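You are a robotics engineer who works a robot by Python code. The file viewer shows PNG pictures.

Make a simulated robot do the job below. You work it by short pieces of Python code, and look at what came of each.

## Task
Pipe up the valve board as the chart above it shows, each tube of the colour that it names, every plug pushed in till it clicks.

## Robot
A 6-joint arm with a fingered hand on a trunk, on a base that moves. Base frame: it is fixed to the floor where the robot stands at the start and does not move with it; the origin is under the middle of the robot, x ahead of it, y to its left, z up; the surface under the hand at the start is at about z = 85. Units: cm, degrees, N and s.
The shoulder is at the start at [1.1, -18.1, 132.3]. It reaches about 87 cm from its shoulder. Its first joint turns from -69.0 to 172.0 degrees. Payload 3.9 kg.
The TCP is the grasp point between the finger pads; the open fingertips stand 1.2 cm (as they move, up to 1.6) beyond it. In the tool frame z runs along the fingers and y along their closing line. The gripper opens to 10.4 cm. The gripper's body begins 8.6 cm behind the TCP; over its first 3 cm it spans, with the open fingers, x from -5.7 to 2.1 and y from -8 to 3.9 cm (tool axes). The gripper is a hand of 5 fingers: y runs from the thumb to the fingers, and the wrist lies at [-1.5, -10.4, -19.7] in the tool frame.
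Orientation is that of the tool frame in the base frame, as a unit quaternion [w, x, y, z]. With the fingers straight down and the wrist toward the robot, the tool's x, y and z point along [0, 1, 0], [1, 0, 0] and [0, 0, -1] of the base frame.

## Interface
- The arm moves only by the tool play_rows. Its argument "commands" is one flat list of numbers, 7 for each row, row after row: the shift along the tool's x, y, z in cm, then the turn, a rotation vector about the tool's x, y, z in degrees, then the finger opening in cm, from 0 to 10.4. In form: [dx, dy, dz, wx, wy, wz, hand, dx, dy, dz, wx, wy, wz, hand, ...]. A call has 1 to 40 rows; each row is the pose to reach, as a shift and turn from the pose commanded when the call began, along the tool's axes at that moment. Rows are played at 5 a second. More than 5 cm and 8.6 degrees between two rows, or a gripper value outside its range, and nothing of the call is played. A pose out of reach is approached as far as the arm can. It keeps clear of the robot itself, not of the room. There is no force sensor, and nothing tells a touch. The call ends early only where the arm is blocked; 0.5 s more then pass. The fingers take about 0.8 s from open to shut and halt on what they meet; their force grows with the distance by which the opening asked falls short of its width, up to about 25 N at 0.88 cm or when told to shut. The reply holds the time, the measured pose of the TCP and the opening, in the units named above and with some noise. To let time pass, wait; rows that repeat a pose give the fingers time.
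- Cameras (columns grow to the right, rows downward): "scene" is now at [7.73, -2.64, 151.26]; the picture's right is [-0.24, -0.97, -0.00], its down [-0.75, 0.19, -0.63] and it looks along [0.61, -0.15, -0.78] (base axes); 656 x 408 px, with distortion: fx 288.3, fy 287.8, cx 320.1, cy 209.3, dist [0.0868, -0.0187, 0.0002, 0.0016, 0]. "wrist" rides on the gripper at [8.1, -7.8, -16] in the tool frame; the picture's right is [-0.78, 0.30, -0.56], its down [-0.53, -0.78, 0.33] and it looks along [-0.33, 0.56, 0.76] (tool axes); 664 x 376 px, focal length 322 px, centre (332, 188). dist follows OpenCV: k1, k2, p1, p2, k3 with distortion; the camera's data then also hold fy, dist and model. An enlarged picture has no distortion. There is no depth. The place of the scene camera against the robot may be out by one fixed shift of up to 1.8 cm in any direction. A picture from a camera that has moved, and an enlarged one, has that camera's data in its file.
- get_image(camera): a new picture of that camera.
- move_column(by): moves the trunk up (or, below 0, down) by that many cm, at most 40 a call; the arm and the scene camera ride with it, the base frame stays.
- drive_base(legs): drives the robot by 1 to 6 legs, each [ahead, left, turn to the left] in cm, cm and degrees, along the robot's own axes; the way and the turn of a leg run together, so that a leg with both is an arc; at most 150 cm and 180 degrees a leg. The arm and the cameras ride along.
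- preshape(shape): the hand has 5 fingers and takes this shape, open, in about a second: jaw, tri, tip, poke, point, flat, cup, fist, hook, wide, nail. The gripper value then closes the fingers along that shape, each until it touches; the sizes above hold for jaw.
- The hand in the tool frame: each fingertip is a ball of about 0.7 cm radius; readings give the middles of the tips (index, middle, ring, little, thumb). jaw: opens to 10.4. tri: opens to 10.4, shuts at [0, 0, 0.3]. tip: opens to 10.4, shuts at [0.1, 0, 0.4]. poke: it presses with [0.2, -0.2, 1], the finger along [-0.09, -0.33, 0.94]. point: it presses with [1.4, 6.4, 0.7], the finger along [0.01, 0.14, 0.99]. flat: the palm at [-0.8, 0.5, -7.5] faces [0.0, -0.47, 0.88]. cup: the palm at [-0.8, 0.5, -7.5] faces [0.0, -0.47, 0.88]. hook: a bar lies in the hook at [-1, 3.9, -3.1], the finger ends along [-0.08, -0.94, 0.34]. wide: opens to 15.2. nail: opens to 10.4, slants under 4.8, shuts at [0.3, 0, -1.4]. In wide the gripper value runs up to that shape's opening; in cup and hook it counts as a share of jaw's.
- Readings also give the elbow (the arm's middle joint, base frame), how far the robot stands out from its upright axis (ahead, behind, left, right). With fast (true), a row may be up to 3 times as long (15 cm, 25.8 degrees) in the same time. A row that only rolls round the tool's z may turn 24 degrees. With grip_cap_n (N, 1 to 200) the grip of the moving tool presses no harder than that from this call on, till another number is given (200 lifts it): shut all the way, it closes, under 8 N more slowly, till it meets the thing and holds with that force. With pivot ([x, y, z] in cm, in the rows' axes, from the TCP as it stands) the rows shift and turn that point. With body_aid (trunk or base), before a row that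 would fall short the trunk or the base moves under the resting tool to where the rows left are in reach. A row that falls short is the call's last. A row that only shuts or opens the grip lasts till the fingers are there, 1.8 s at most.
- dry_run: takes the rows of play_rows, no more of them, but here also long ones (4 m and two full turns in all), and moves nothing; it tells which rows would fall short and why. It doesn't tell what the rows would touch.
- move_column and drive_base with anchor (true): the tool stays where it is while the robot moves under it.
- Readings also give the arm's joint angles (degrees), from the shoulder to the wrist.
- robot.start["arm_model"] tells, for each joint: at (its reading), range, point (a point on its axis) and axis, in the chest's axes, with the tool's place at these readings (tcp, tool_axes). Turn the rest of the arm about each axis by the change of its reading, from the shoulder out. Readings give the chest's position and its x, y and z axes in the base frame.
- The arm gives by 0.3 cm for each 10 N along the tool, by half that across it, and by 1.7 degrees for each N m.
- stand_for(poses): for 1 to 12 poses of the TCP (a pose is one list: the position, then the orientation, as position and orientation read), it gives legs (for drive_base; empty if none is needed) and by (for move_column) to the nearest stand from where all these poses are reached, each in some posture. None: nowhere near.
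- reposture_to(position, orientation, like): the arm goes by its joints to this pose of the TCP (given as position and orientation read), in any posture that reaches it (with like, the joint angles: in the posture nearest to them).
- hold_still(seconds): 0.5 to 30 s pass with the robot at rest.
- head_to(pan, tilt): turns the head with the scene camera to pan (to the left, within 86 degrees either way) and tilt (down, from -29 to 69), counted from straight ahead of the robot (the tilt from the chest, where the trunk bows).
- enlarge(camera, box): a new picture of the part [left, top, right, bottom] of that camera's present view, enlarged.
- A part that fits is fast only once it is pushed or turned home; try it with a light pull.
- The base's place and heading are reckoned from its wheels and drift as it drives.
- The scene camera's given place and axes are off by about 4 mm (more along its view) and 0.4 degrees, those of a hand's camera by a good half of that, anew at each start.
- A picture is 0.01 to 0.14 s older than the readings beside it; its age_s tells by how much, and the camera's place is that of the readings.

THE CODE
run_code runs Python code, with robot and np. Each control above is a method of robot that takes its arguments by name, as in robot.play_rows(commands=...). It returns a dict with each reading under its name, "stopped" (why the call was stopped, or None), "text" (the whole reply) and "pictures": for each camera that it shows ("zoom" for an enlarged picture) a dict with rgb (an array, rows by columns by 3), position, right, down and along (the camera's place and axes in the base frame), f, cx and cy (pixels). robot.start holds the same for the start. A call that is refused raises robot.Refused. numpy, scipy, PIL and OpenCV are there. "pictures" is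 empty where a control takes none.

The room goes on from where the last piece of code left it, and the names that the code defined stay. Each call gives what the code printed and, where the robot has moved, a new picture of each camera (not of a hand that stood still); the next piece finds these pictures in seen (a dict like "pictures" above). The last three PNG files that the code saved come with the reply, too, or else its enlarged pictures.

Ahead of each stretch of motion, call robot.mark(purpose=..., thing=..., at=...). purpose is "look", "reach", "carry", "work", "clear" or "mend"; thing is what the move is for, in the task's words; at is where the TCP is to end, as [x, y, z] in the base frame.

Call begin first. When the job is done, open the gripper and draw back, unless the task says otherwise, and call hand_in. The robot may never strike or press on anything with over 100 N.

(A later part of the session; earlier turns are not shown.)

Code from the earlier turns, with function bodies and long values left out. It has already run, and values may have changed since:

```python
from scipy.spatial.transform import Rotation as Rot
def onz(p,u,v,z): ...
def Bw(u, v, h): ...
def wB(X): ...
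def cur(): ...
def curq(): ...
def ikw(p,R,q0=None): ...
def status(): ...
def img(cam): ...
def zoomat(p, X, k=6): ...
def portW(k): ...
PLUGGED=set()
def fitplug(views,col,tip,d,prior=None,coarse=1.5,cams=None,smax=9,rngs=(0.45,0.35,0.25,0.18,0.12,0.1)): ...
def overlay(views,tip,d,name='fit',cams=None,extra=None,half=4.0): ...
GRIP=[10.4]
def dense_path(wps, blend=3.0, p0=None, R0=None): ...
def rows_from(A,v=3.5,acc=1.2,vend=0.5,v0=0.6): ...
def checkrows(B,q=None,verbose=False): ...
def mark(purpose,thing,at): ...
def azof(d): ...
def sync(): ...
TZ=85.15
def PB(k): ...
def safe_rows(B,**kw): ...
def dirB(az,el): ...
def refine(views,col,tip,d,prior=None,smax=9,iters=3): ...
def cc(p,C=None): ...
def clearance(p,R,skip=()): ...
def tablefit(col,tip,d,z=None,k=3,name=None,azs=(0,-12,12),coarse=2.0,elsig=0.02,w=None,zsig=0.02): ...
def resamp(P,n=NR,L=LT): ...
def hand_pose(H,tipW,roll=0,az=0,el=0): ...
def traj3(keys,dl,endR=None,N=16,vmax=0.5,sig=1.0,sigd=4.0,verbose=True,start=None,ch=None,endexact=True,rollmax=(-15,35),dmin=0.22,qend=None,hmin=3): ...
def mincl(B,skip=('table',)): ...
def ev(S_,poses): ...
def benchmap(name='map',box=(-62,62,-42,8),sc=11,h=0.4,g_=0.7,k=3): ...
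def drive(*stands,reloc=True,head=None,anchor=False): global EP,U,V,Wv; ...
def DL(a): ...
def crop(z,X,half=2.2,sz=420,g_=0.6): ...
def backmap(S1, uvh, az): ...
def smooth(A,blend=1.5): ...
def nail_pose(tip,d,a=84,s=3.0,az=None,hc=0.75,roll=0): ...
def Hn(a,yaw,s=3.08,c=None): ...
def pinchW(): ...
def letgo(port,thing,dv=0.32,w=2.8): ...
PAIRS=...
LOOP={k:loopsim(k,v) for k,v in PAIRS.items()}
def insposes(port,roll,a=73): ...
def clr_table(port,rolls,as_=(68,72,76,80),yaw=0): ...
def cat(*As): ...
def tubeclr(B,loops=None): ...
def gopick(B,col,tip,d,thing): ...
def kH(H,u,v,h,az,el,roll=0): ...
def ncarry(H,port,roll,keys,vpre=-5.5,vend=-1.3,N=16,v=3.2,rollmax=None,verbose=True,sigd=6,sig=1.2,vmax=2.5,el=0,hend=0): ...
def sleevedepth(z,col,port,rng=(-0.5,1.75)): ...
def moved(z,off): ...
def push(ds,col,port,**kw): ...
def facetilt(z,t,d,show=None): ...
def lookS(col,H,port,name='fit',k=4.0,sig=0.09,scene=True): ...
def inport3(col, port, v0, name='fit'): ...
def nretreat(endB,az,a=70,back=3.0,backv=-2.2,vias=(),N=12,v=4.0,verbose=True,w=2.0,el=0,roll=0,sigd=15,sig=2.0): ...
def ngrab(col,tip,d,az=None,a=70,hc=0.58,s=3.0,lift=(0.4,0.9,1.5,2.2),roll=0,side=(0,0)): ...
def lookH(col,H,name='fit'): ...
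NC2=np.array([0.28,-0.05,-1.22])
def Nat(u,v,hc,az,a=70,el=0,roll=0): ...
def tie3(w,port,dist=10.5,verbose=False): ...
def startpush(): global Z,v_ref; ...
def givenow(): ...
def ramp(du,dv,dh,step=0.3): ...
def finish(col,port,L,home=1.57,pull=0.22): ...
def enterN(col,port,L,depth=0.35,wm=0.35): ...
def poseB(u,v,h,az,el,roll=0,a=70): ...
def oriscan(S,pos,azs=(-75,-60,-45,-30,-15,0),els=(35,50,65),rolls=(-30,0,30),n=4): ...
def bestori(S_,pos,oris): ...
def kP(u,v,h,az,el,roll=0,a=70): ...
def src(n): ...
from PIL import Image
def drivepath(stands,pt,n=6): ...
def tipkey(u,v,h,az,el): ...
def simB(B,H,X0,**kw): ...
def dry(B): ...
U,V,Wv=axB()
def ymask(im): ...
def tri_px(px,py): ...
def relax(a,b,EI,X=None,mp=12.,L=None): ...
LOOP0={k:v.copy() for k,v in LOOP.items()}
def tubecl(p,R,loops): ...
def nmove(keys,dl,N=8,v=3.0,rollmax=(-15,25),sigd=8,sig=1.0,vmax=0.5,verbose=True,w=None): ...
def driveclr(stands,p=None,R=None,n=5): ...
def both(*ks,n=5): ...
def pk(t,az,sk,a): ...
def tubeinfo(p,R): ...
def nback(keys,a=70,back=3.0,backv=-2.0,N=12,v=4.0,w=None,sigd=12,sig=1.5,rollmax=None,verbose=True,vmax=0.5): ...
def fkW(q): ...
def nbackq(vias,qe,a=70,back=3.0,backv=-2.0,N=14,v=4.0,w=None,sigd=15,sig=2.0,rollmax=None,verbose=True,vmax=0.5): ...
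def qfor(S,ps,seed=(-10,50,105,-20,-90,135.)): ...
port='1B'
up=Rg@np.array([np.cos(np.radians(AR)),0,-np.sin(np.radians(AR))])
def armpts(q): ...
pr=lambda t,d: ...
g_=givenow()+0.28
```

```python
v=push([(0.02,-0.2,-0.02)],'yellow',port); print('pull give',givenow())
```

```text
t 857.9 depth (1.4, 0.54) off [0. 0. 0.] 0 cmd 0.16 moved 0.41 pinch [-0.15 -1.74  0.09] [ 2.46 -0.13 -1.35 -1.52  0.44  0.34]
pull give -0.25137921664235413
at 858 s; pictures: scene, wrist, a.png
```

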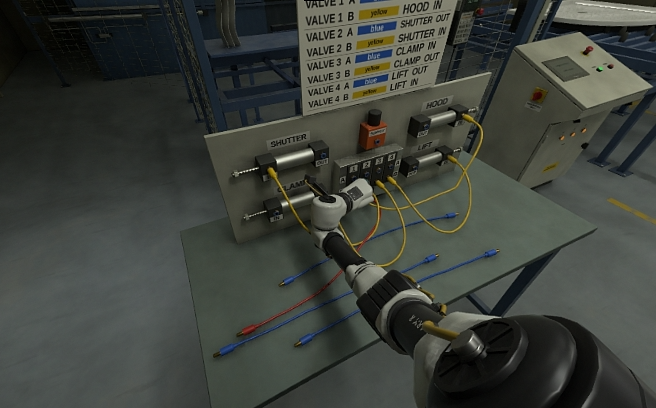

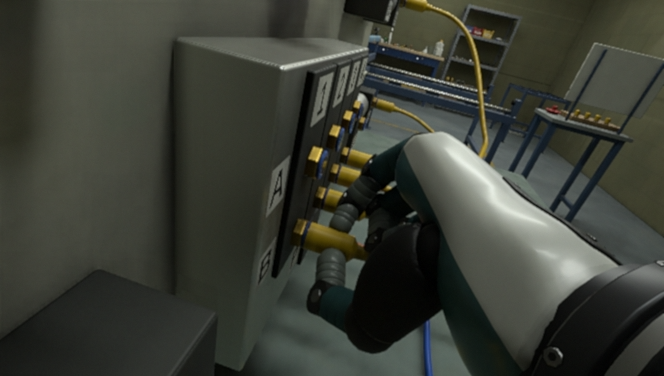

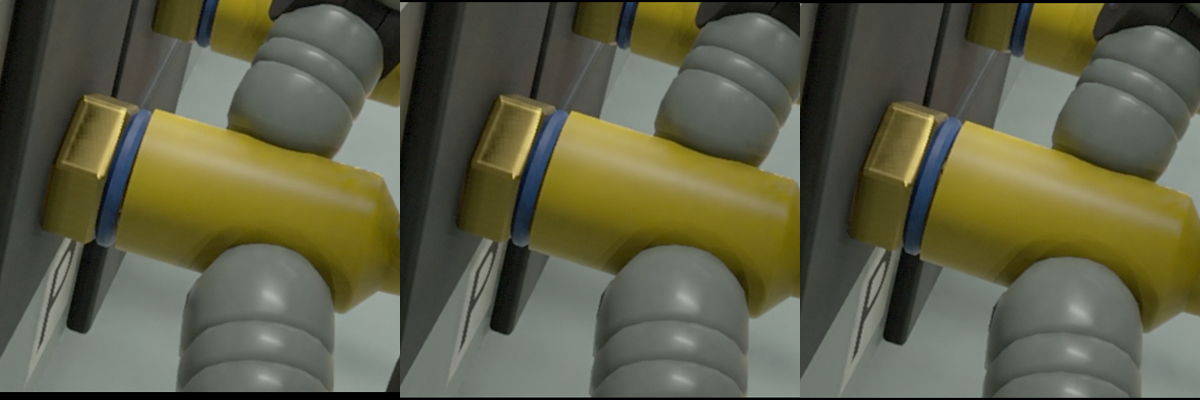

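```python
def armtube(B,q=None):
    q=curq() if q is None else q; loops=[a for a,b in PAIRS.items() if a in PLUGGED and b in PLUGGED]; out=[]
    T=np.vstack([np.vstack([Y,(Y[1:]+Y[:-1])/2]) for k in loops for Y in (LOOP[k][2:-2],0.5*(LOOP[k]+LOOP0[k])[2:-2])])
    for b in B:
        q,e=ikw(b[:3],Rot.from_quat(b[3:7]).as_matrix(),q); P_,A_=armpts(q)
        X=np.array([P_[4]+s*A_[4] for s in (-5,-2,2)]+[P_[3]+(P_[4]-3*A_[4]-P_[3])*s for s in np.linspace(0,1,6)])
        out.append(round(float(np.linalg.norm(X[:,None]-T[None],axis=2).min()-4.0),1))
    return out
letgo('1B','yellow tube plug in VALVE 1 B',dv=0.25,w=2.3)
s=img('scene'); tip,d,sc=tablefit('blue',Bw(7.5,-25.9,0.75),dirB(-89.6,0),k=6,w=s); az=azof(d)
p,R=cur(); p1=p+3.5*up-1.5*V; A0=dense_path([(p1,R,GRIP[0])],blend=0); q1,_=ikw(p1,R,curq())
pg,Rg=nail_pose(tip,d,a=72,az=az+20,hc=2.7)
A=traj3([kP(-9,-11,20,0,10,-25,72),kP(-5,-20,17,-25,15,-10,72),kP(1,-24,9,-50,8,0,72),(pg+[0,0,1.2]-0.6*U,Rg@DL(72))],DL(72),endR=Rg,N=16,sigd=20,sig=1.8,rollmax=(-35,20),vmax=1.0,start=q1,hmin=2)
A=cat(A0,A,dense_path([(pg,Rg,0)],blend=0,p0=A[-1,:3],R0=Rg)); A[:,7]=GRIP[0]; B=rows_from(smooth(A),v=3.6,vend=0.4); B[:,7]=GRIP[0]; B[5:,7]=2.7
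print(len(B),checkrows(B),mincl(B[2:]),dry(B)); print(tubeclr(B)); print(armtube(B))
```

```text
plug [  7.51 -25.92   0.75] az -89.8 el 0.1 score 0.99
[-8. -3. 14.] az 6 el 11 roll -29 [ 21.  28.  59. -48. -68. 119.] det -1.21
[-8. -7. 16.] az 1 el 14 roll -31 [ 16.  28.  69. -49. -79. 120.] det -1.3
[ -8. -11.  18.] az -6 el 17 roll -31 [ 11.  29.  77. -49. -88. 122.] det -1.27
[ -6. -15.  17.] az -13 el 18 roll -30 [  6.  30.  81. -46. -96. 126.] det -1.2
[ -4. -19.  15.] az -20 el 17 roll -28 [   2.   33.   82.  -40. -102.  132.] det -1.13
[ -2. -21.  12.] az -27 el 16 roll -23 [   1.   35.   80.  -31. -103.  139.] det -1.1
[  1. -23.   8.] az -38 el 13 roll -16 [   2.   37.   74.  -18. -103.  146.] det -1.06
[  3. -24.   5.] az -53 el 8 roll -8 [   6.   40.   65.   -3. -103.  153.] det -0.96
[  4. -26.   2.] az -70 el 0 roll 0 [  12.   44.   54.   14. -104.  160.] det -0.78
18 {'margin': 11.4, 'maxstep': 8.0, 'arm_clear': 19.6, 'q': array([  15.,   43.,   49.,   12., -100.,  159.])} (3.5, 'port1B', 0) ok
[-0.3, -0.5, -0.4, 0.5, 1.9, 3.0, 3.7, 4.3, 4.7, 5.3, 4.8, 3.5, 2.7, 2.5, 2.7, 3.0, 3.1, 3.2]
[-0.7, -1.1, -1.0, 0.3, 1.9, 3.1, 4.1, 4.6, 4.8, 4.8, 5.1, 5.6, 6.2, 7.0, 7.5, 7.8, 7.3, 6.6]
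at 859 s; pictures: scene, wrist, 2670_zoom.png
```

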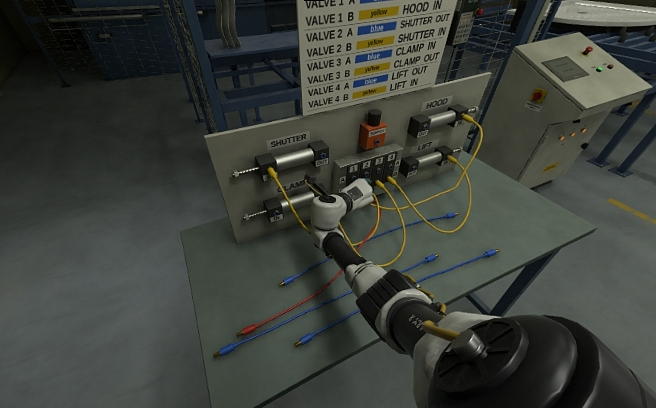

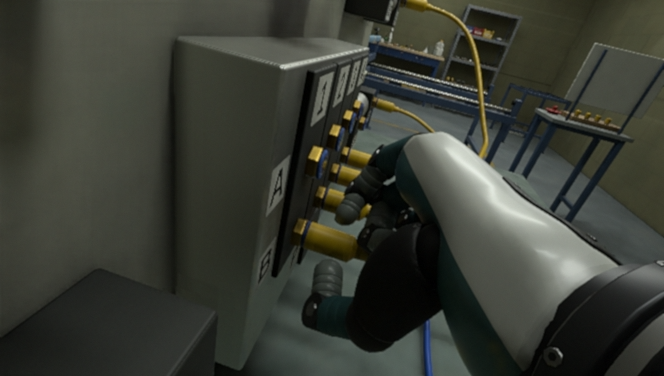

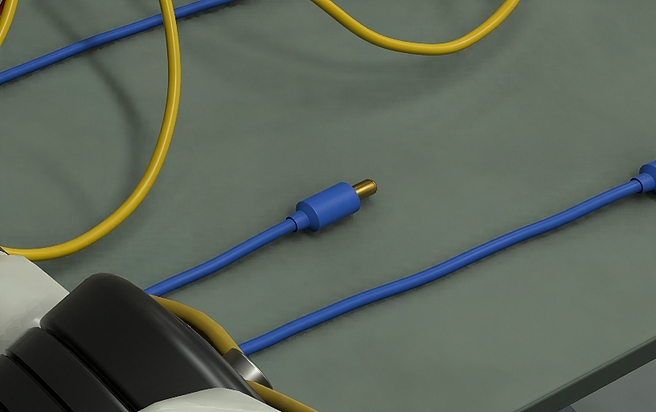

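```python
tip,d,sc=gopick(B,'blue',tip,d,'blue tube for LIFT OUT')
s=img('scene'); ims=[crop(zoomat(s,portW(k)-1.0*V,6),portW(k)-1.0*V,half=2.6,sz=300) for k in ('1B','2B','SHUT_IN','CLAMP_OUT')]; Image.fromarray(np.hstack(ims)).save('a.png')
```

```text
18 rows; err uvh [ 0.29  0.05 -0.04] ang 0.31 w 2.61 tcp [  5.03 -25.87   1.22]
plug [  7.54 -26.09   0.77] az -88.4 el 0.0 score 0.82
at 863 s; pictures: scene, wrist, fit.png, a.png
```

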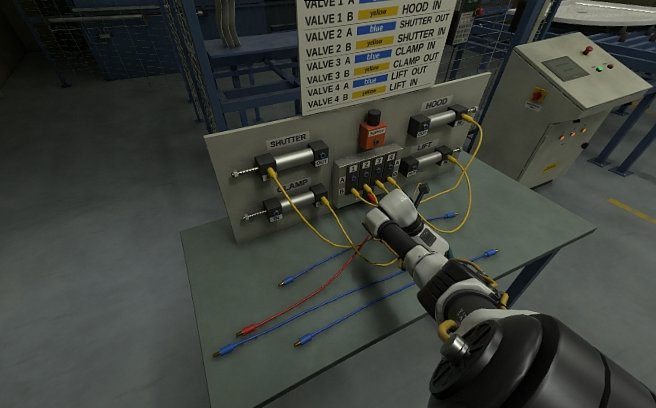

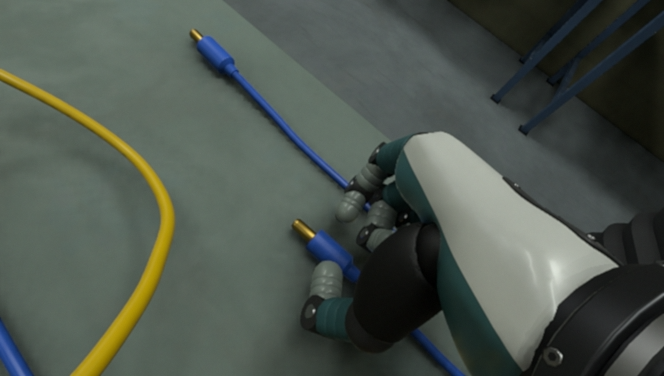

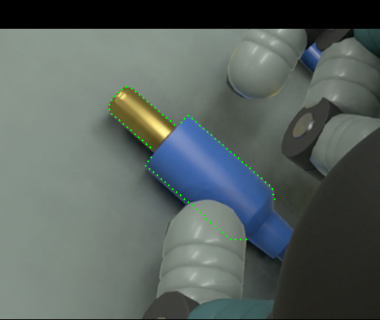

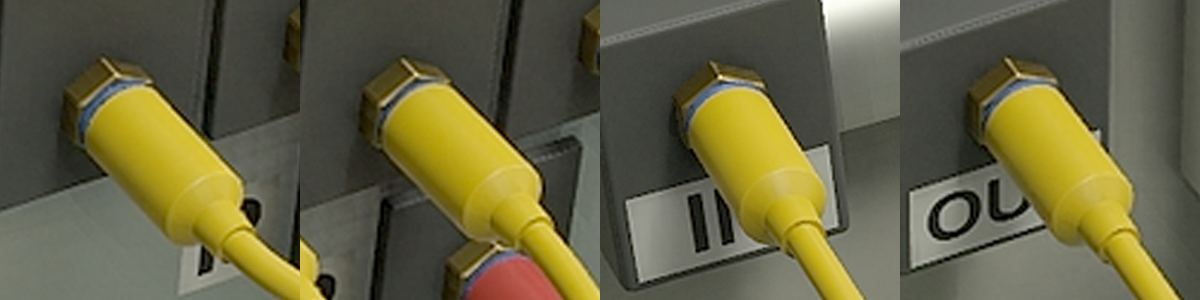

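```python
az=azof(d); Z=ngrab('blue',tip,d,az=az+19,a=70,side=(-0.2,-0.1),lift=(0.4,0.9,1.5,2.0)); H=lookH('blue',Hn(68,9,s=3.0,c=NC2))
clr_table('LIFT_OUT',(-12,-8,-4,0,4,8,12),as_=(66,70,74,78))
```

```text
865.7 [ 3.12 -0.2  -1.41 -1.62  0.34  0.27] 1.58 hc 0.6
866.6 [ 2.85 -0.06 -1.41 -1.53  0.34  0.31] 1.18 hc 0.65
867.9 [ 2.75 -0.12 -1.4  -1.54  0.36  0.28] 1.14 hc 2.59
t 867.9 s 3.05 a 70.8 yaw 11.9 pts 64 face -1.6 73 gap 2.75
LIFT_OUT 66 [(-12, 0.0, 'supply', 'cam'), (-8, 0.8, 'supply', 'cam'), (-4, 1.6, 'LIFT', 5), (0, 1.6, 'LIFT', 5), (4, 1.6, 'LIFT', 5), (8, 1.3, 'HOOD', 'cam'), (12, 0.5, 'HOOD', 'cam')]
LIFT_OUT 70 [(-12, 0.0, 'supply', 'cam'), (-8, 0.9, 'supply', 'cam'), (-4, 1.6, 'LIFT', 5), (0, 1.6, 'LIFT', 5), (4, 1.6, 'LIFT', 5), (8, 1.1, 'HOOD', 'cam'), (12, 0.1, 'HOOD', 'cam')]
LIFT_OUT 74 [(-12, 0.0, 'supply', 'cam'), (-8, 0.7, 'board', 'cam'), (-4, 0.7, 'board', 'cam'), (0, 0.7, 'board', 'cam'), (4, 0.7, 'board', 'cam'), (8, 0.5, 'HOOD', 'cam'), (12, 0.0, 'HOOD', 'cam')]
LIFT_OUT 78 [(-12, 0.0, 'board', 'cam'), (-8, 0.0, 'board', 'cam'), (-4, 0.0, 'board', 'cam'), (0, 0.0, 'board', 'cam'), (4, 0.0, 'board', 'cam'), (8, 0.0, 'board', 'cam'), (12, 0.0, 'HOOD', 'cam')]
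at 868 s; pictures: scene, wrist, a.png, fit.png
```

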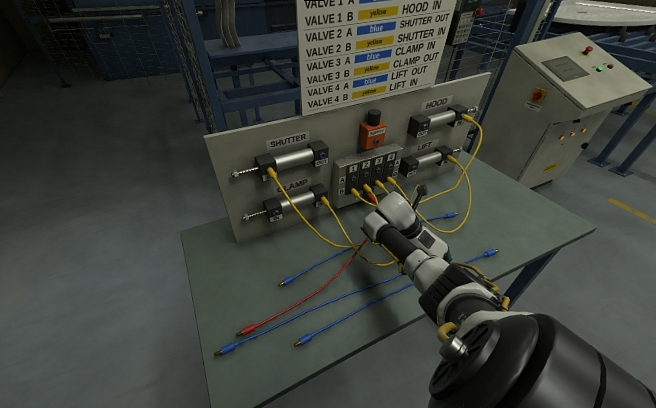

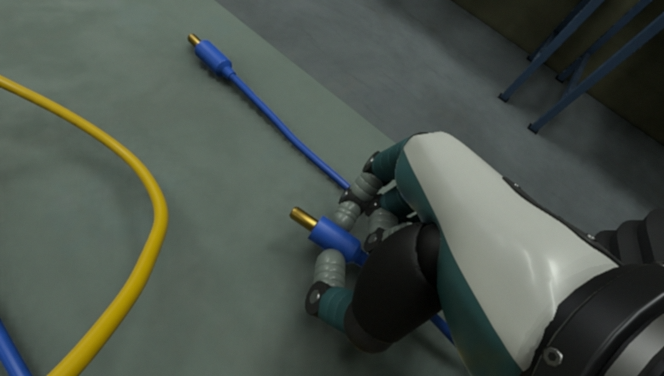

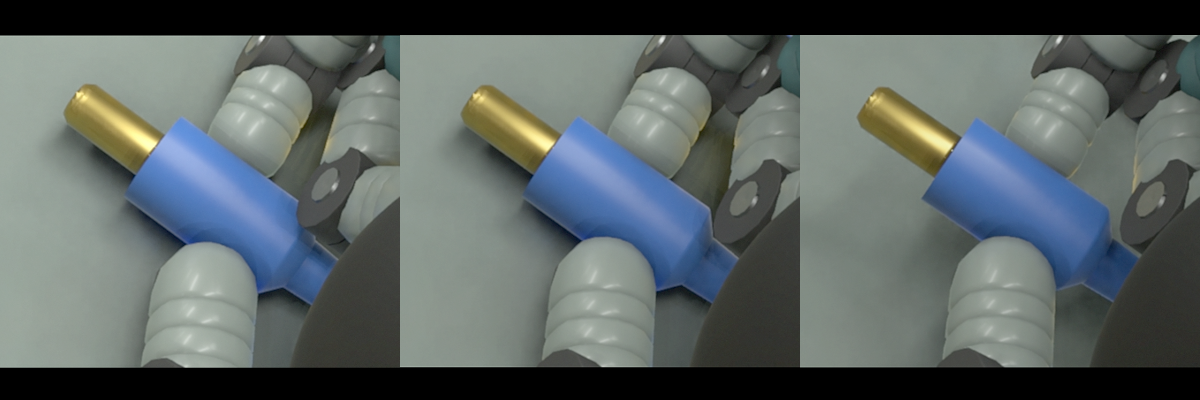

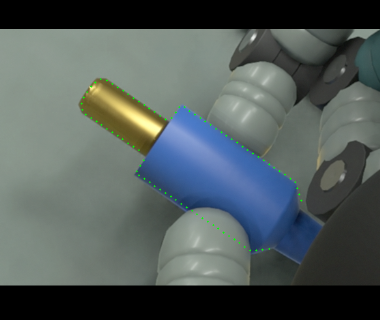

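```python
s=img('scene'); c=cc(s); z=zoomat(s,Bw(20,-13,11),5); Image.fromarray(z['rgb']).save('a.png')
def rayB(c,px,py):
    X=onz(c,px,py,TZ); o=wB(c['position']); e=wB(X); return o,(e-o)/np.linalg.norm(e-o)
def meet(o1,d1,o2,d2):
    t=np.linalg.lstsq(np.c_[d1,-d2],o2-o1,rcond=None)[0]; a,b=o1+t[0]*d1,o2+t[1]*d2; return ((a+b)/2).round(1),round(float(np.linalg.norm(a-b)),1)
o1,d1=rayB(c,458,186); print(o1); o2=np.array([1.0,-58.3,o1[2]]); d2=np.array([23.5,-5.3,0.4])-o2; print(meet(o1,d1,o2,d2/np.linalg.norm(d2)))
Ss=np.array([(u,v,h,134.8) for u in range(-42,-23,3) for v in (-69,-66,-63) for h in range(0,37,6)]); Ss=Ss[np.hypot(Ss[:,0]+55,Ss[:,1]+35)>=34]
M,Q=ev(Ss,insposes('LIFT_OUT',0,a=70)+[poseB(16,-16,19,-5,10,0,70)]); m=M.min(0); print([(Ss[i,:3].astype(int).tolist(),M[:,i].astype(int).tolist()) for i in np.argsort(-m)[:8]])
```

```text
[-47.71 -60.    69.04]
(array([ 18.5, -16.8,  15.8]), 0.6)
[([-33, -63, 6], [34, 31, 25]), ([-30, -63, 0], [23, 28, 24]), ([-30, -66, 12], [37, 33, 23]), ([-33, -63, 0], [26, 22, 26]), ([-30, -66, 6], [29, 22, 23]), ([-30, -63, 6], [31, 28, 21]), ([-27, -66, 6], [26, 28, 21]), ([-27, -63, 0], [20, 26, 22])]
at 868 s; pictures: a.png
```

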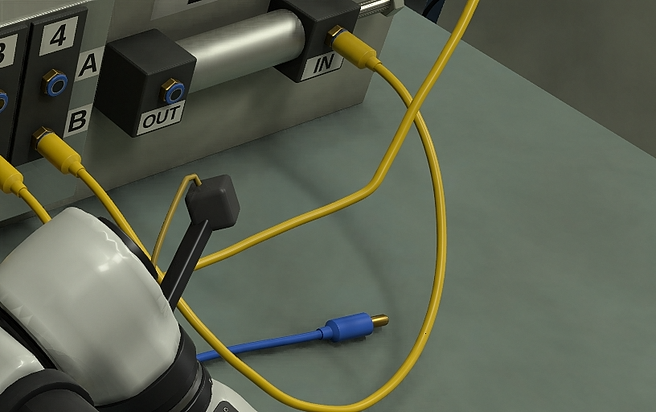

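```python
o2=np.array([4.4,-55.6,69.0]); nz=lambda x:x/np.linalg.norm(x); cz=cc(z)
old=np.array([(-9,4),(-5,-0.5),(0,-4),(5,-5.4),(10,-5.7),(15,-5.6),(20,-5.5),(23.5,-5.3),(26,-2.8),(30,1.3),(34,5)]); oldd=np.array([np.interp(np.linspace(0,10,200),np.arange(11),old[:,i]) for i in (0,1)]).T
pts=[]
for px in [(200,265),(260,237),(320,212),(368,192),(395,148),(420,100),(450,42)]:
    o1,d1=rayB(cz,*px); r_=[meet(o1,d1,o2,nz(np.r_[x,0.4]-o2)) for x in oldd]; i=int(np.argmin([x[1] for x in r_])); print(px,r_[i]); pts.append(r_[i][0])
```

```text
(200, 265) (array([  9.3, -12.9,  10.2]), 0.0)
(260, 237) (array([  9.1, -16.6,  15.3]), 0.0)
(320, 212) (array([ 12.2, -17.5,  16.7]), 0.0)
(368, 192) (array([ 14.7, -18.3,  17.8]), 0.0)
(395, 148) (array([  2.5, -26.9,  30.6]), 0.0)
(420, 100) (array([  0.4, -28.6,  34.8]), 0.0)
(450, 42) (array([ -1.1, -29.8,  38.7]), 0.0)
at 868 s; pictures: none, as the robot has not moved
```

```python
o1,d1=rayB(cz,372,188); print(meet(o1,d1,o2,nz(np.array([23.6,-5.2,0.4])-o2)))
S1=(-32,-64,8); pb,azb=backmap(S1,(15,-27,20),-35); print(pb,azb)
pb,azb=backmap((-30,-66,12),(15,-27,20),-35); print(pb,azb)
```

```text
(array([ 19.8, -15.1,  13.9]), 0.1)
[-13.31 -24.61  20.  ] -24.630312639991573
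[-12.48 -25.71  20.  ] -28.630312639991573
at 868 s; pictures: none, as the robot has not moved
```

```python
Y=resamp([(-6.9,1.65,11.9),(-6.9,-4,11.9),(-4,-8.5,11),(0,-10.8,9.7),(5.4,-11.8,9.2),(10,-12.8,10),(15,-14,11.8),(19.8,-15.1,13.9),(23,-13.9,17),(26.7,-12.3,20.8),(30.5,-9,25.3),(32.4,-4,27.4),(32.4,1.65,27.5)],L=66); print(Y[-3:].round(1)); LOOP['1B']=Y; LOOP0['1B']=Y.copy()
for S_ in [(-36,-66,24),(-36,-66,18),(-36,-64,14),(-33,-66,16),(-36,-63,10)]:
    M,Q=ev(np.array([(*S_,134.8)]),insposes('LIFT_OUT',0,a=70)+[poseB(16,-14,19,-10,10,0,70),poseB(15,-22,20,-25,20,-10,70)]); print(S_,M.ravel().round(0),[np.round(x,1) for x in backmap(S_,(14,-25,19),-30)])
```

```text
[[32.6 -2.  27.6]
 [32.5 -0.  27.6]
 [32.4  2.  27.5]]
(-36, -66, 24) [ 41.  39. -64. -56.] [array([  0.9, -33.6,  19. ]), np.float64(-35.6)]
(-36, -66, 18) [ 42.  30. -53. -52.] [array([ -3.1, -28.1,  19. ]), np.float64(-29.6)]
(-36, -64, 14) [ 41.  35. -50.  -4.] [array([ -6. , -26.8,  19. ]), np.float64(-25.6)]
(-33, -66, 16) [39. 34. 10.  5.] [array([ -7.6, -26.6,  19. ]), np.float64(-27.6)]
(-36, -63, 10) [41. 34. 27. 10.] [array([ -8.9, -24.6,  19. ]), np.float64(-21.6)]
at 868 s; pictures: none, as the robot has not moved
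```

```python
S1=(-33,-64,12); pb,azb=backmap(S1,(18,-25,19),-30); print(pb,azb)
B=nmove([kP(3,-26,9,-50,12,-8,70),kP(*pb,azb,22,-15,70)],DL(70),N=8,rollmax=(-25,20))
Rb=Rot.from_quat(B[-1,3:7]).as_matrix(); print(driveclr([S1],B[-1,:3],Rb)); print(armtube(B))
```

```text
[ -6.52 -25.04  19.  ] -23.630312639991573
[  5. -26.   1.] az -70 el 0 roll 0 [  13.   42.   51.   10. -100.  161.] det -0.8
[  4. -26.   5.] az -55 el 9 roll -5 [  -0.   43.   71.    2. -103.  160.] det -0.89
[  2. -25.   9.] az -40 el 16 roll -9 [ -13.   46.   89.   -5. -103.  160.] det -0.74
[ -2. -25.  13.] az -27 el 22 roll -11 [ -21.   48.  103.  -12. -103.  160.] det -0.54
[ -6. -24.  17.] az -16 el 27 roll -13 [ -28.   51.  114.  -18. -103.  160.] det -0.36
13 {'margin': 11.6, 'maxstep': 6.4, 'arm_clear': 19.3, 'q': array([ -28.,   51.,  114.,  -18., -103.,  160.])} (10.1, 'port1B', 11) tubes 3.1 ok
[([-0.9, -24.1], (19.4, 'port1B'), 13.2), ([4.0, -24.0], (19.2, 'port2B'), 13.6), ([8.9, -24.0], (19.2, 'port3B'), 13.0), ([13.8, -24.1], (19.2, 'port4B'), 11.1), ([18.8, -24.3], (20.3, 'port4B'), 9.4)]
[6.5, 6.8, 7.2, 7.7, 8.4, 9.3, 10.4, 11.8, 13.5, 15.1, 16.3, 17.2, 17.7]
at 868 s; pictures: scene, wrist
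```

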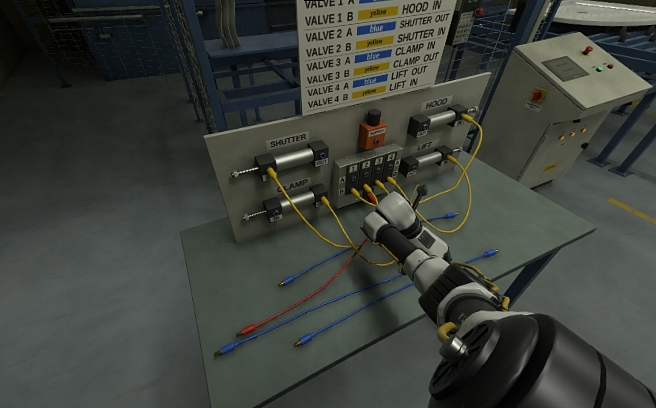

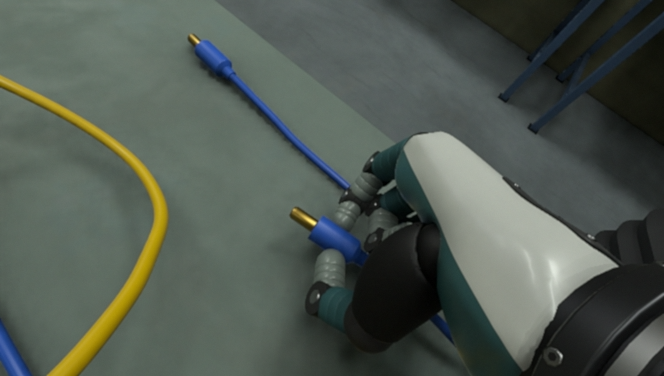

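```python
S1=(-34,-64,13); M,Q=ev(np.array([(*S1,134.8)]),insposes('LIFT_OUT',0,a=70)+[poseB(16,-14,19,-10,10,0,70)]); print(M.ravel().round(0))
pb,azb=backmap(S1,(22,-24,19),-35); print(pb,azb)
B=nmove([kP(4,-26,9,-52,12,-8,70),kP(*pb,azb,24,-15,70)],DL(70),N=8,rollmax=(-25,20),verbose=False)
Rb=Rot.from_quat(B[-1,3:7]).as_matrix(); dc=driveclr([S1],B[-1,:3],Rb); print(dc); assert min(o[2] for o in dc)>4
mark('carry','blue tube plug to LIFT OUT',Bw(22,-24,18)); r=safe_rows(B,grip_cap_n=18); assert not r.get('stopped'); drive(S1,head=(-40,44)); H=lookH('blue',H); status(); benchmap()
```

```text
[39. 38. 16.]
[ -0.87 -24.4   19.  ] -29.630312639991573
12 {'margin': 11.6, 'maxstep': 6.2, 'arm_clear': 19.4, 'q': array([ -23.,   52.,  103.,  -17., -103.,  160.])} (10.1, 'port1B', 11) tubes 3.2 ok
[([4.6, -23.3], (18.0, 'port2B'), 12.4), ([9.1, -23.1], (17.7, 'port3B'), 11.7), ([13.7, -23.0], (17.6, 'port4B'), 10.0), ([18.3, -23.1], (18.5, 'port4B'), 8.1), ([22.9, -23.2], (19.6, 'portSUP'), 6.5)]
12 rows; err uvh [ 0.03 -0.35  0.05] ang 0.29 w 1.12 tcp [ -0.   -23.84  17.44]
shift [-0.05  0.02] -0.15 n 9 res 0.02
stand [-34.11 -63.43  13.42 134.8 ]
t 875.5 s 3.08 a 72.1 yaw 12.8 pts 53 face -0.9 73 gap 2.75
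t 875.5 tcp B [ 22.88 -23.11  17.28] q [ -23.7   52.7  103.4  -17.1 -104.   160.4] w 1.12 stand [-34.11 -63.43  13.42 134.8 ]
at 875 s; pictures: scene, wrist, fit.png, map.png
```

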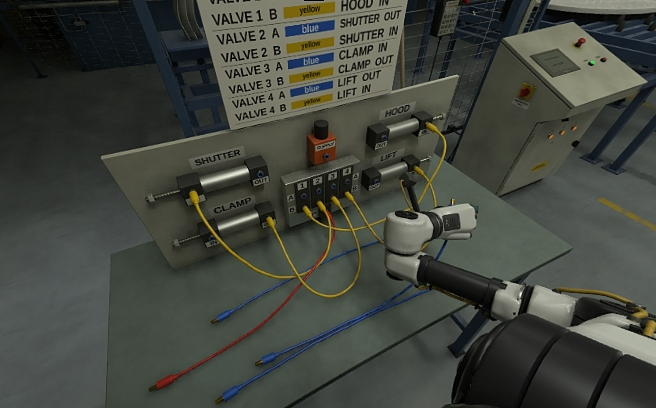

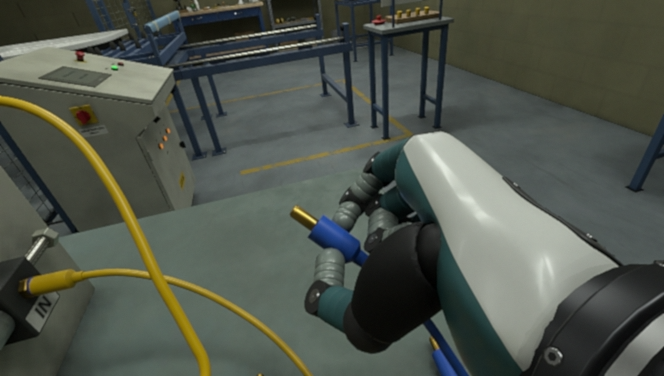

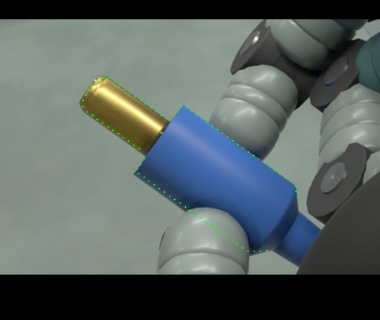

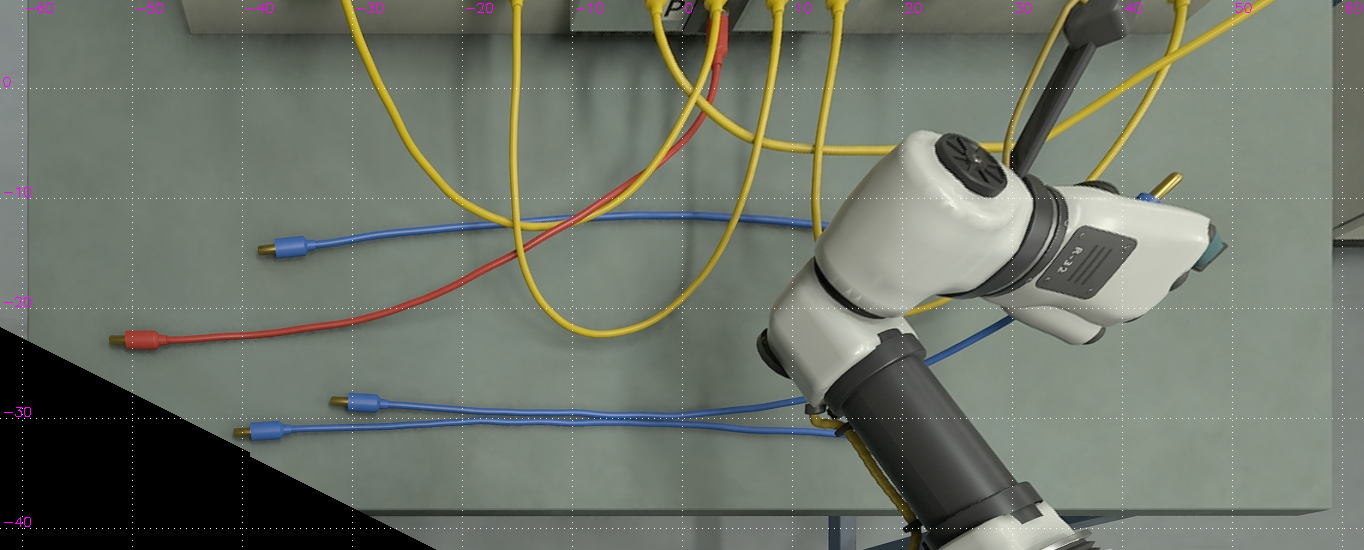

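```python
port='LIFT_OUT'; Hm=Hn(73,7,s=3.08,c=H[0]-3.08*H[1])
for r_ in (-4,0,4,8):
    for HH in (H,Hm):
        p_,R_=hand_pose(HH,portW(port)+1.65*V,roll=r_); print(r_,clearance(p_,R_,skip=('port'+port,)),tubeinfo(p_,R_)[0])
B,A=ncarry(Hm,port,1,[kH(Hm,20,-13,21,-18,18,-5),kH(Hm,17.8,-6,18,-4,8,0)],vpre=-2.4,vend=-1.1,hend=0.5,N=12,rollmax=(-20,10),vmax=3.5,sig=0.8); print(dry(B)); print(tubeclr(B)); print(armtube(B))
```

```text
-4 [(0.9, 'LIFT', 5), (1.4, 'supply', 'cam')] (5.3, '4B', 1, [7, -2, 12])
-4 [(1.2, 'LIFT', 5), (1.4, 'supply', 'cam')] (5.2, '4B', 1, [7, -2, 12])
0 [(0.9, 'LIFT', 5), (2.5, 'supply', 'cam')] (5.4, '1B', 18, [23, -14, 17])
0 [(1.2, 'LIFT', 5), (2.2, 'board', 'cam')] (5.2, '4B', 1, [7, -2, 12])
4 [(0.9, 'LIFT', 5), (2.9, 'HOOD', 'cam')] (5.2, '1B', 18, [23, -14, 17])
4 [(1.2, 'LIFT', 5), (2.2, 'board', 'cam')] (5.3, '1B', 18, [23, -14, 17])
8 [(0.9, 'LIFT', 5), (1.9, 'HOOD', 'cam')] (5.1, '1B', 18, [23, -14, 17])
8 [(1.2, 'LIFT', 5), (1.5, 'HOOD', 'cam')] (5.2, '1B', 18, [23, -14, 17])
[ 23. -23.  17.] az -33 el 32 roll -18 [ -23.   52.  102.  -17. -103.  160.] det -0.47
[ 21. -20.  18.] az -27 el 26 roll -18 [ -18.   52.  102.  -16. -100.  149.] det -0.49
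[ 20. -17.  18.] az -20 el 21 roll -18 [-13.  51. 102. -14. -97. 138.] det -0.52
[ 19. -13.  18.] az -14 el 15 roll -15 [ -6.  49.  99. -11. -92. 126.] det -0.58
[ 18. -10.  17.] az -8 el 10 roll -11 [  0.  47.  93.  -7. -86. 115.] det -0.69
[17. -7. 14.] az -3 el 5 roll -6 [  8.  44.  85.  -2. -81. 105.] det -0.82
[17. -5. 12.] az 0 el 0 roll 1 [ 15.  42.  75.   4. -77.  95.] det -0.92
12 {'margin': 12.6, 'maxstep': 8.2, 'arm_clear': 26.0, 'q': array([ 19.,  40.,  70.,   2., -75.,  93.])} (3.5, 'supply', 'cam') tubes 2.0
ok
[6.0, 5.4, 4.7, 4.1, 3.0, 2.4, 2.7, 2.2, 2.0, 2.4, 2.8, 3.1]
[17.1, 17.1, 17.2, 17.1, 16.7, 16.3, 15.9, 15.2, 14.5, 13.8, 13.1, 12.7]
at 875 s; pictures: scene, wrist
```

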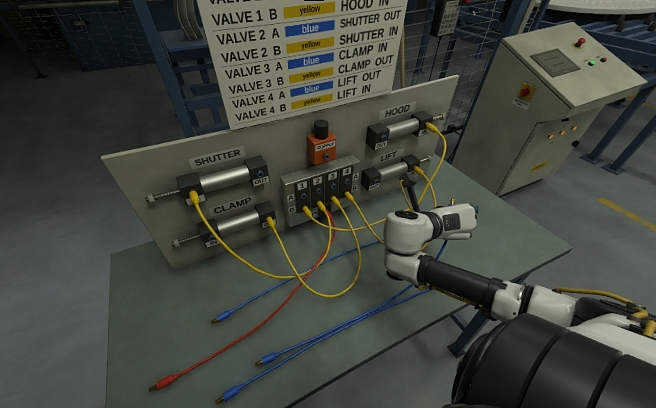

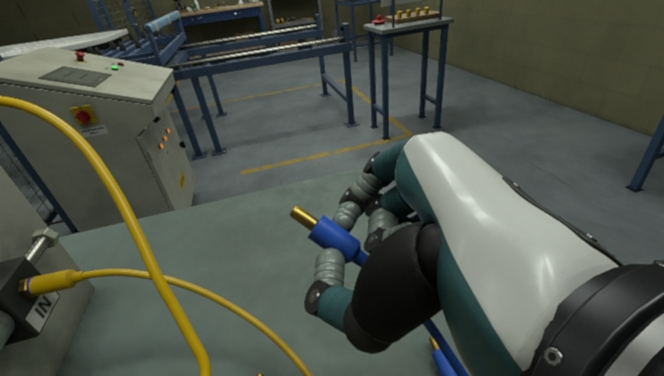

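```python
B,A=ncarry(Hm,port,1,[kH(Hm,17.5,-14,22,-18,18,-8),kH(Hm,16.8,-5.5,19,-4,8,0)],vpre=-2.4,vend=-1.1,hend=0.6,N=12,rollmax=(-20,10),vmax=3.5,sig=0.7,verbose=False); print(tubeclr(B)); assert min(tubeclr(B))>2.2 and dry(B)=='ok' and mincl(B,skip=('table','port'+port))[0]>2
mark('carry','blue tube plug to LIFT OUT',B[-1,:3]); r=safe_rows(B,grip_cap_n=18); print(r.get('stopped')); L=lookS('blue',H,port)
```

```text
12 {'margin': 12.1, 'maxstep': 8.2, 'arm_clear': 26.2, 'q': array([ 19.,  40.,  70.,   2., -75.,  93.])} (3.5, 'supply', 'cam') tubes 2.5
[6.2, 6.1, 6.1, 6.0, 5.2, 4.2, 4.3, 3.3, 2.5, 2.5, 2.8, 3.1]
12 rows; err uvh [-0.02  0.03  0.03] ang 0.27 w 0.93 tcp [17.31 -3.98 11.1 ]
None
t 878.3 s 3.07 a 74.1 yaw 8.7 pts [61, 0] REL [-0.18 -0.85  0.22] az -1.9 el 1.1 gap 2.57 
   mono [-0.18 -0.85  0.22] face 2.8 73 (sil 11.6 ) axoff [-0.01  0.21 -0.07] off [-0.04  0.14 -0.01] [('LIFT_OUT', 0.95, 0.1)]
at 878 s; pictures: scene, wrist, fit.png
```

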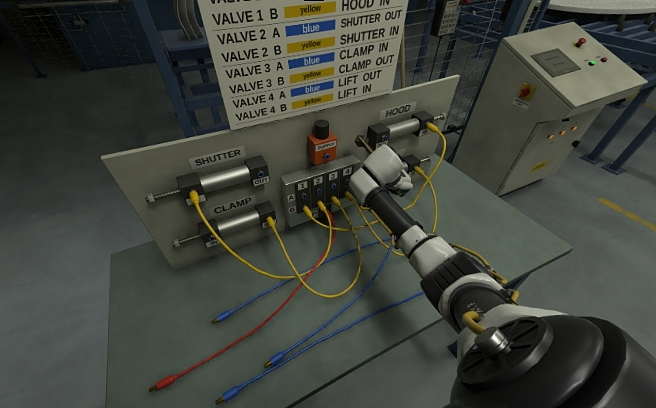

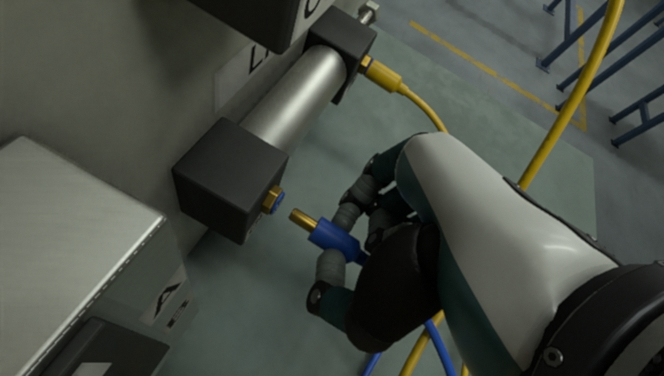

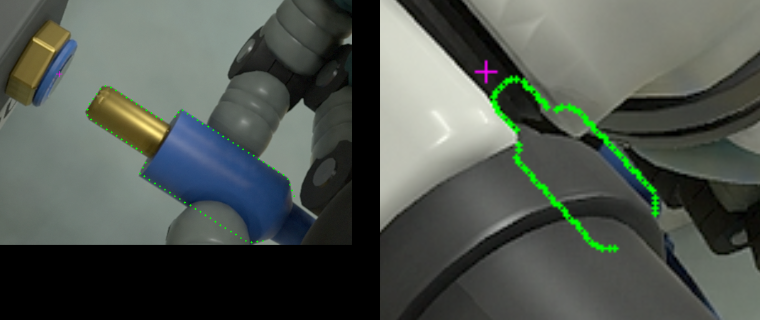

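```python
mark('work','blue tube plug into LIFT OUT',cur()[0]+2.4*V); L,ok=enterN('blue',port,L,depth=0.38); print(ok,givenow())
```

```text
t 880.2 depth (0.31, 0.91) off [-0.11  0.16 -0.04] 1 cmd 1.23 moved 1.18 pinch [-0.21 -2.71 -0.17] [ 2.66 -0.16 -1.32 -1.54  0.31  0.28]
   depth 0.42 az -8.5 el -11.3 a 61.4 pts 50 face -6.7 30 pinch [-0.11 -2.69 -0.37]
True 0.04695789160391817
at 880 s; pictures: scene, wrist, a.png, fit.png
```

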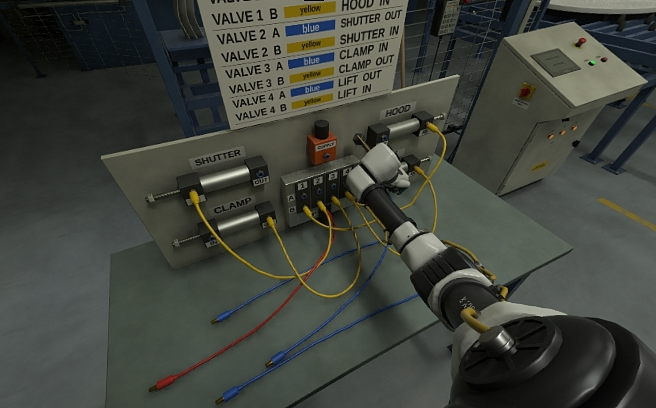

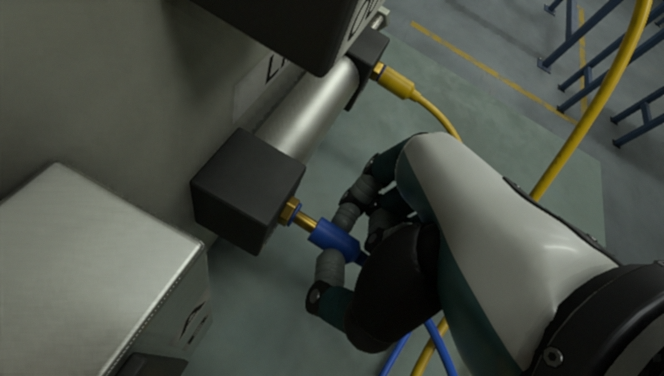

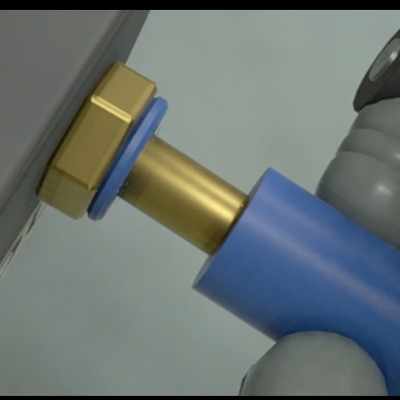

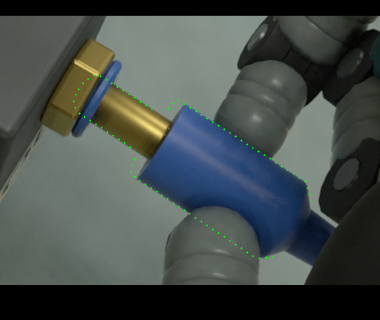

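```python
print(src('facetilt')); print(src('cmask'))
L2=lookS('blue',H,port,scene=False,name='a'); L3=inport3('blue',port,0.3)
```

```text
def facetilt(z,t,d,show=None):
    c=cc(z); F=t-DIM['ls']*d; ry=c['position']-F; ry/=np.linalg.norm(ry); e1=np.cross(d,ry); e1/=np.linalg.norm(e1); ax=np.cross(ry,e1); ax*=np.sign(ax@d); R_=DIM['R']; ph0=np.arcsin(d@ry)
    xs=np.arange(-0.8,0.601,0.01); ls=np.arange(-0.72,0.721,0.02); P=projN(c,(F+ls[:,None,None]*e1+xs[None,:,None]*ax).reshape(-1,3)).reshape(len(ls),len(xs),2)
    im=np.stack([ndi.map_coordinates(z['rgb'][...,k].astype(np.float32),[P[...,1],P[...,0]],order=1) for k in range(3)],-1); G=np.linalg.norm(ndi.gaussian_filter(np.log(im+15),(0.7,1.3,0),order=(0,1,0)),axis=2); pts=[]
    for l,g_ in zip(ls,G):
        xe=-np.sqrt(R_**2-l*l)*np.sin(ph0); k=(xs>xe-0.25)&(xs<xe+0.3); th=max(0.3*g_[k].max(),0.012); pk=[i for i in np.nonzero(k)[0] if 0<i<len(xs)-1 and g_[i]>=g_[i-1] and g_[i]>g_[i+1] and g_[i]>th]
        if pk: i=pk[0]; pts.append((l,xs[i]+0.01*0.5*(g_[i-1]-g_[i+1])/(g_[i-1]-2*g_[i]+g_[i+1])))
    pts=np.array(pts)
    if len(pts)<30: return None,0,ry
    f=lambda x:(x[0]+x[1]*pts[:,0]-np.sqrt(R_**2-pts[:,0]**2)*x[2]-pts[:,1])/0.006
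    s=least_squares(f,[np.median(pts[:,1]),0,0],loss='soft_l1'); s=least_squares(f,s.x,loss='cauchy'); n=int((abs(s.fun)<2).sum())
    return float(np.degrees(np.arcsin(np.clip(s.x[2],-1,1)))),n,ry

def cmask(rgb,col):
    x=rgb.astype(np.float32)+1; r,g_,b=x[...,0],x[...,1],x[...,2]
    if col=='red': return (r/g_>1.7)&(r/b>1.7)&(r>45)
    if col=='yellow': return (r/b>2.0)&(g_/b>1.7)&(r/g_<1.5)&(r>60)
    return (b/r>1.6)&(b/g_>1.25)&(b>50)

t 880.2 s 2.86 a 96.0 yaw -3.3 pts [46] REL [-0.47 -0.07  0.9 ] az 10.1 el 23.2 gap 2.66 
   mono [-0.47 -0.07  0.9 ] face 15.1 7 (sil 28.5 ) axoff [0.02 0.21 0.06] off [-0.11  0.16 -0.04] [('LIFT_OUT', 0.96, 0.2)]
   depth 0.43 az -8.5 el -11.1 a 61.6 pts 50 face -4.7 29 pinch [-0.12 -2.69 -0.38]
at 880 s; pictures: a.png, fit.png
```

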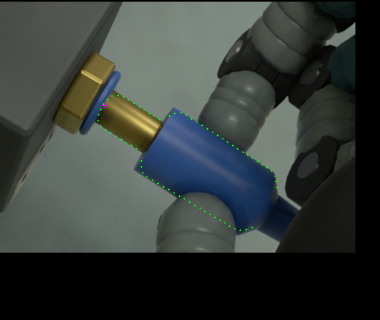

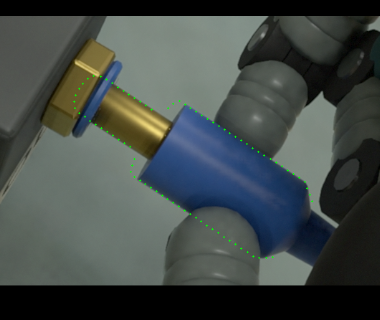

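```python
AX=[np.array([-0.01,0.18,0.0])]
def inport3(col,port,v0,name='fit'):
    w=sync(); p,R=cur(); off,tw=tie3(w,port); X=portW(port); z=moved(zoomat(w,X-1.7*V-off,4.5),off); PH=[]; v,sc=sleevedepth(z,col,port); v0=v if sc>0.6 else v0
    Cw=pinchW()[0]+off+R@AX[0]
    def pr(t,d):
        e=(t-Cw)-((t-Cw)@d)*d
        return [((t-0.5*v0*d-X)@U)/0.04,(t-0.5*v0*d-X)[2]/0.04,(d@U)/0.1,d[2]/0.1,((t-X)@V-v0)/0.08,(e@R[:,1])/0.12,(e@np.cross(d,R[:,1]))/0.03]+([(np.degrees(np.arcsin(d@PH[1]))-PH[0])/0.3] if PH else [])
    t_,d_,_=fitplug([z],col,X+v0*V,V,prior=pr,coarse=0.2,smax=4.6,rngs=(.3,.22,.15,.1)); t_,d_,info=refine([z],col,t_,d_,pr,iters=2,smax=4.6)
    ph,nph,ry=facetilt(moved(zoomat(w,t_-1.6*d_-off,6),off),t_,d_)
    if ph is not None and nph>=36: PH[:]=[ph,ry]; t_,d_,info=refine([z],col,t_,d_,pr,iters=3,smax=4.6)
    dl=R.T@d_; n=int((np.abs(info['rr'])<0.04).sum())
    if name: overlay([z],t_,d_,name,half=3.0)
    print('   depth',round((t_-X)@V,2),'az',round(azof(d_),1),'el',round(np.degrees(np.arcsin(d_[2])),1),'a',round(np.degrees(np.arctan2(dl[0],dl[2])),1),'pts',n,'face',None if ph is None else round(ph,1),nph,'fit',round(np.degrees(np.arcsin(d_@ry)),1),'axis at pinch',(wB(Cw)-PB(port)).round(2))
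    return dict(H=(R.T@(t_-off-p),dl),tip=t_,d=d_,views=[z],rel=wB(t_)-PB(port),good=[n],off=off)
L=inport3('blue',port,0.3)
```

```text
depth 0.36 az -2.6 el -0.4 a 72.6 pts 50 face 0.8 72 fit 1.1 axis at pinch [-0.02 -2.7  -0.17]
at 880 s; pictures: fit.png
```

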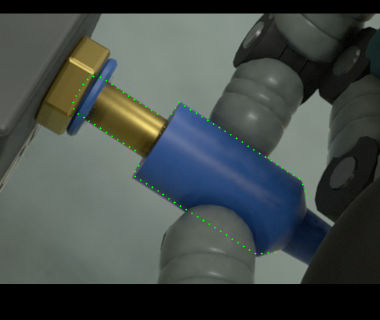

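```python
def tiltfix(L,k=1.0):
    v=L['rel'][1]; s=(L['H'][0]-pinchW()[1])@L['H'][1]-0.4*v; return k*s*(L['d']@U),k*s*L['d'][2]
def home(col,port,L,tgt=1.57,gmax=0.75):
    for it in range(5):
        v=L['rel'][1]; g_=givenow()
        if v>1.45: return L,True
        p,R=cur(); cl=clearance(p+((1.0 if v<0.75 else 1.65)-v)*V,R,skip=('port'+port,))
        if cl[0][0]<=0: print('no room',cl); return L,False
        if v<0.75: du,dh=tiltfix(L); rows=ramp(du,max(0.95-v+0.15-g_,0.05),dh) if g_<0.3 else [(du/2,-0.1,dh/2),(du,-0.1,dh),(du,0.35-g_+0.1,dh)]
        else:
            du,dh=tiltfix(L,0.9); dv=tgt-v+0.6-g_
            rows=ramp(du,dv,dh) if g_<0.4 else [(du,0,dh),(du*1.3,max(dv,0.15)/2,dh*1.3),(du*1.3,max(dv,0.15),dh*1.3)]
            if g_>0.95: print('give large'); return L,False
        vs=push(rows,col,port,grip_cap_n=25); s0=(L['H'][0]-pinchW()[1])@L['H'][1]; L=inport3(col,port,min(1.57,v+max(rows[-1][1]+g_-givenow(),0))); print('   give',round(givenow(),2),'s',round((L['H'][0]-pinchW()[1])@L['H'][1],2))
        if L['good'][0]<20 or (L['H'][0]-pinchW()[1])@L['H'][1]<2.45: print('check'); return L,False
    return L,False
def pulltest(col,port,tot=0.36):
    g_=givenow()+tot; v=push(ramp(0,-g_,0,step=0.42),col,port); print('pull give',round(givenow(),2)); return v
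L,ok=home('blue',port,L); print(ok)
```

```text
t 881.4 depth (0.73, 0.64) off [-0.11  0.15 -0.05] 1 cmd 1.93 moved 1.71 pinch [-0.01 -2.19 -0.03] [ 2.33 -0.05 -1.34 -1.59  0.35  0.26]
   depth 0.81 az 0.9 el -0.5 a 72.3 pts 46 face 2.5 73 fit 2.6 axis at pinch [ 0.17 -2.18 -0.03]
   give 0.22 s 3.0
t 882.5 depth (1.12, 0.5) off [-0.07  0.08 -0.04] 1 cmd 3.07 moved 2.3 pinch [ 0.   -1.68 -0.11] [ 2.43 -0.1  -1.34 -1.56  0.35  0.24]
   depth 1.34 az 2.1 el -0.4 a 72.6 pts 22 face 3.2 73 fit 3.4 axis at pinch [ 0.18 -1.66 -0.12]
   give 0.77 s 3.01
t 883.4 depth (1.44, 0.5) off [0. 0. 0.] 0 cmd 3.22 moved 2.61 pinch [ 0.04 -1.45 -0.1 ] [ 2.43 -0.1  -1.34 -1.56  0.35  0.24]
   depth 1.62 az 3.4 el 0.3 a 73.2 pts 33 face 4.3 62 fit 4.4 axis at pinch [ 0.22 -1.43 -0.1 ]
   give 0.61 s 3.06
True
at 883 s; pictures: scene, wrist, a.png, fit.png
```

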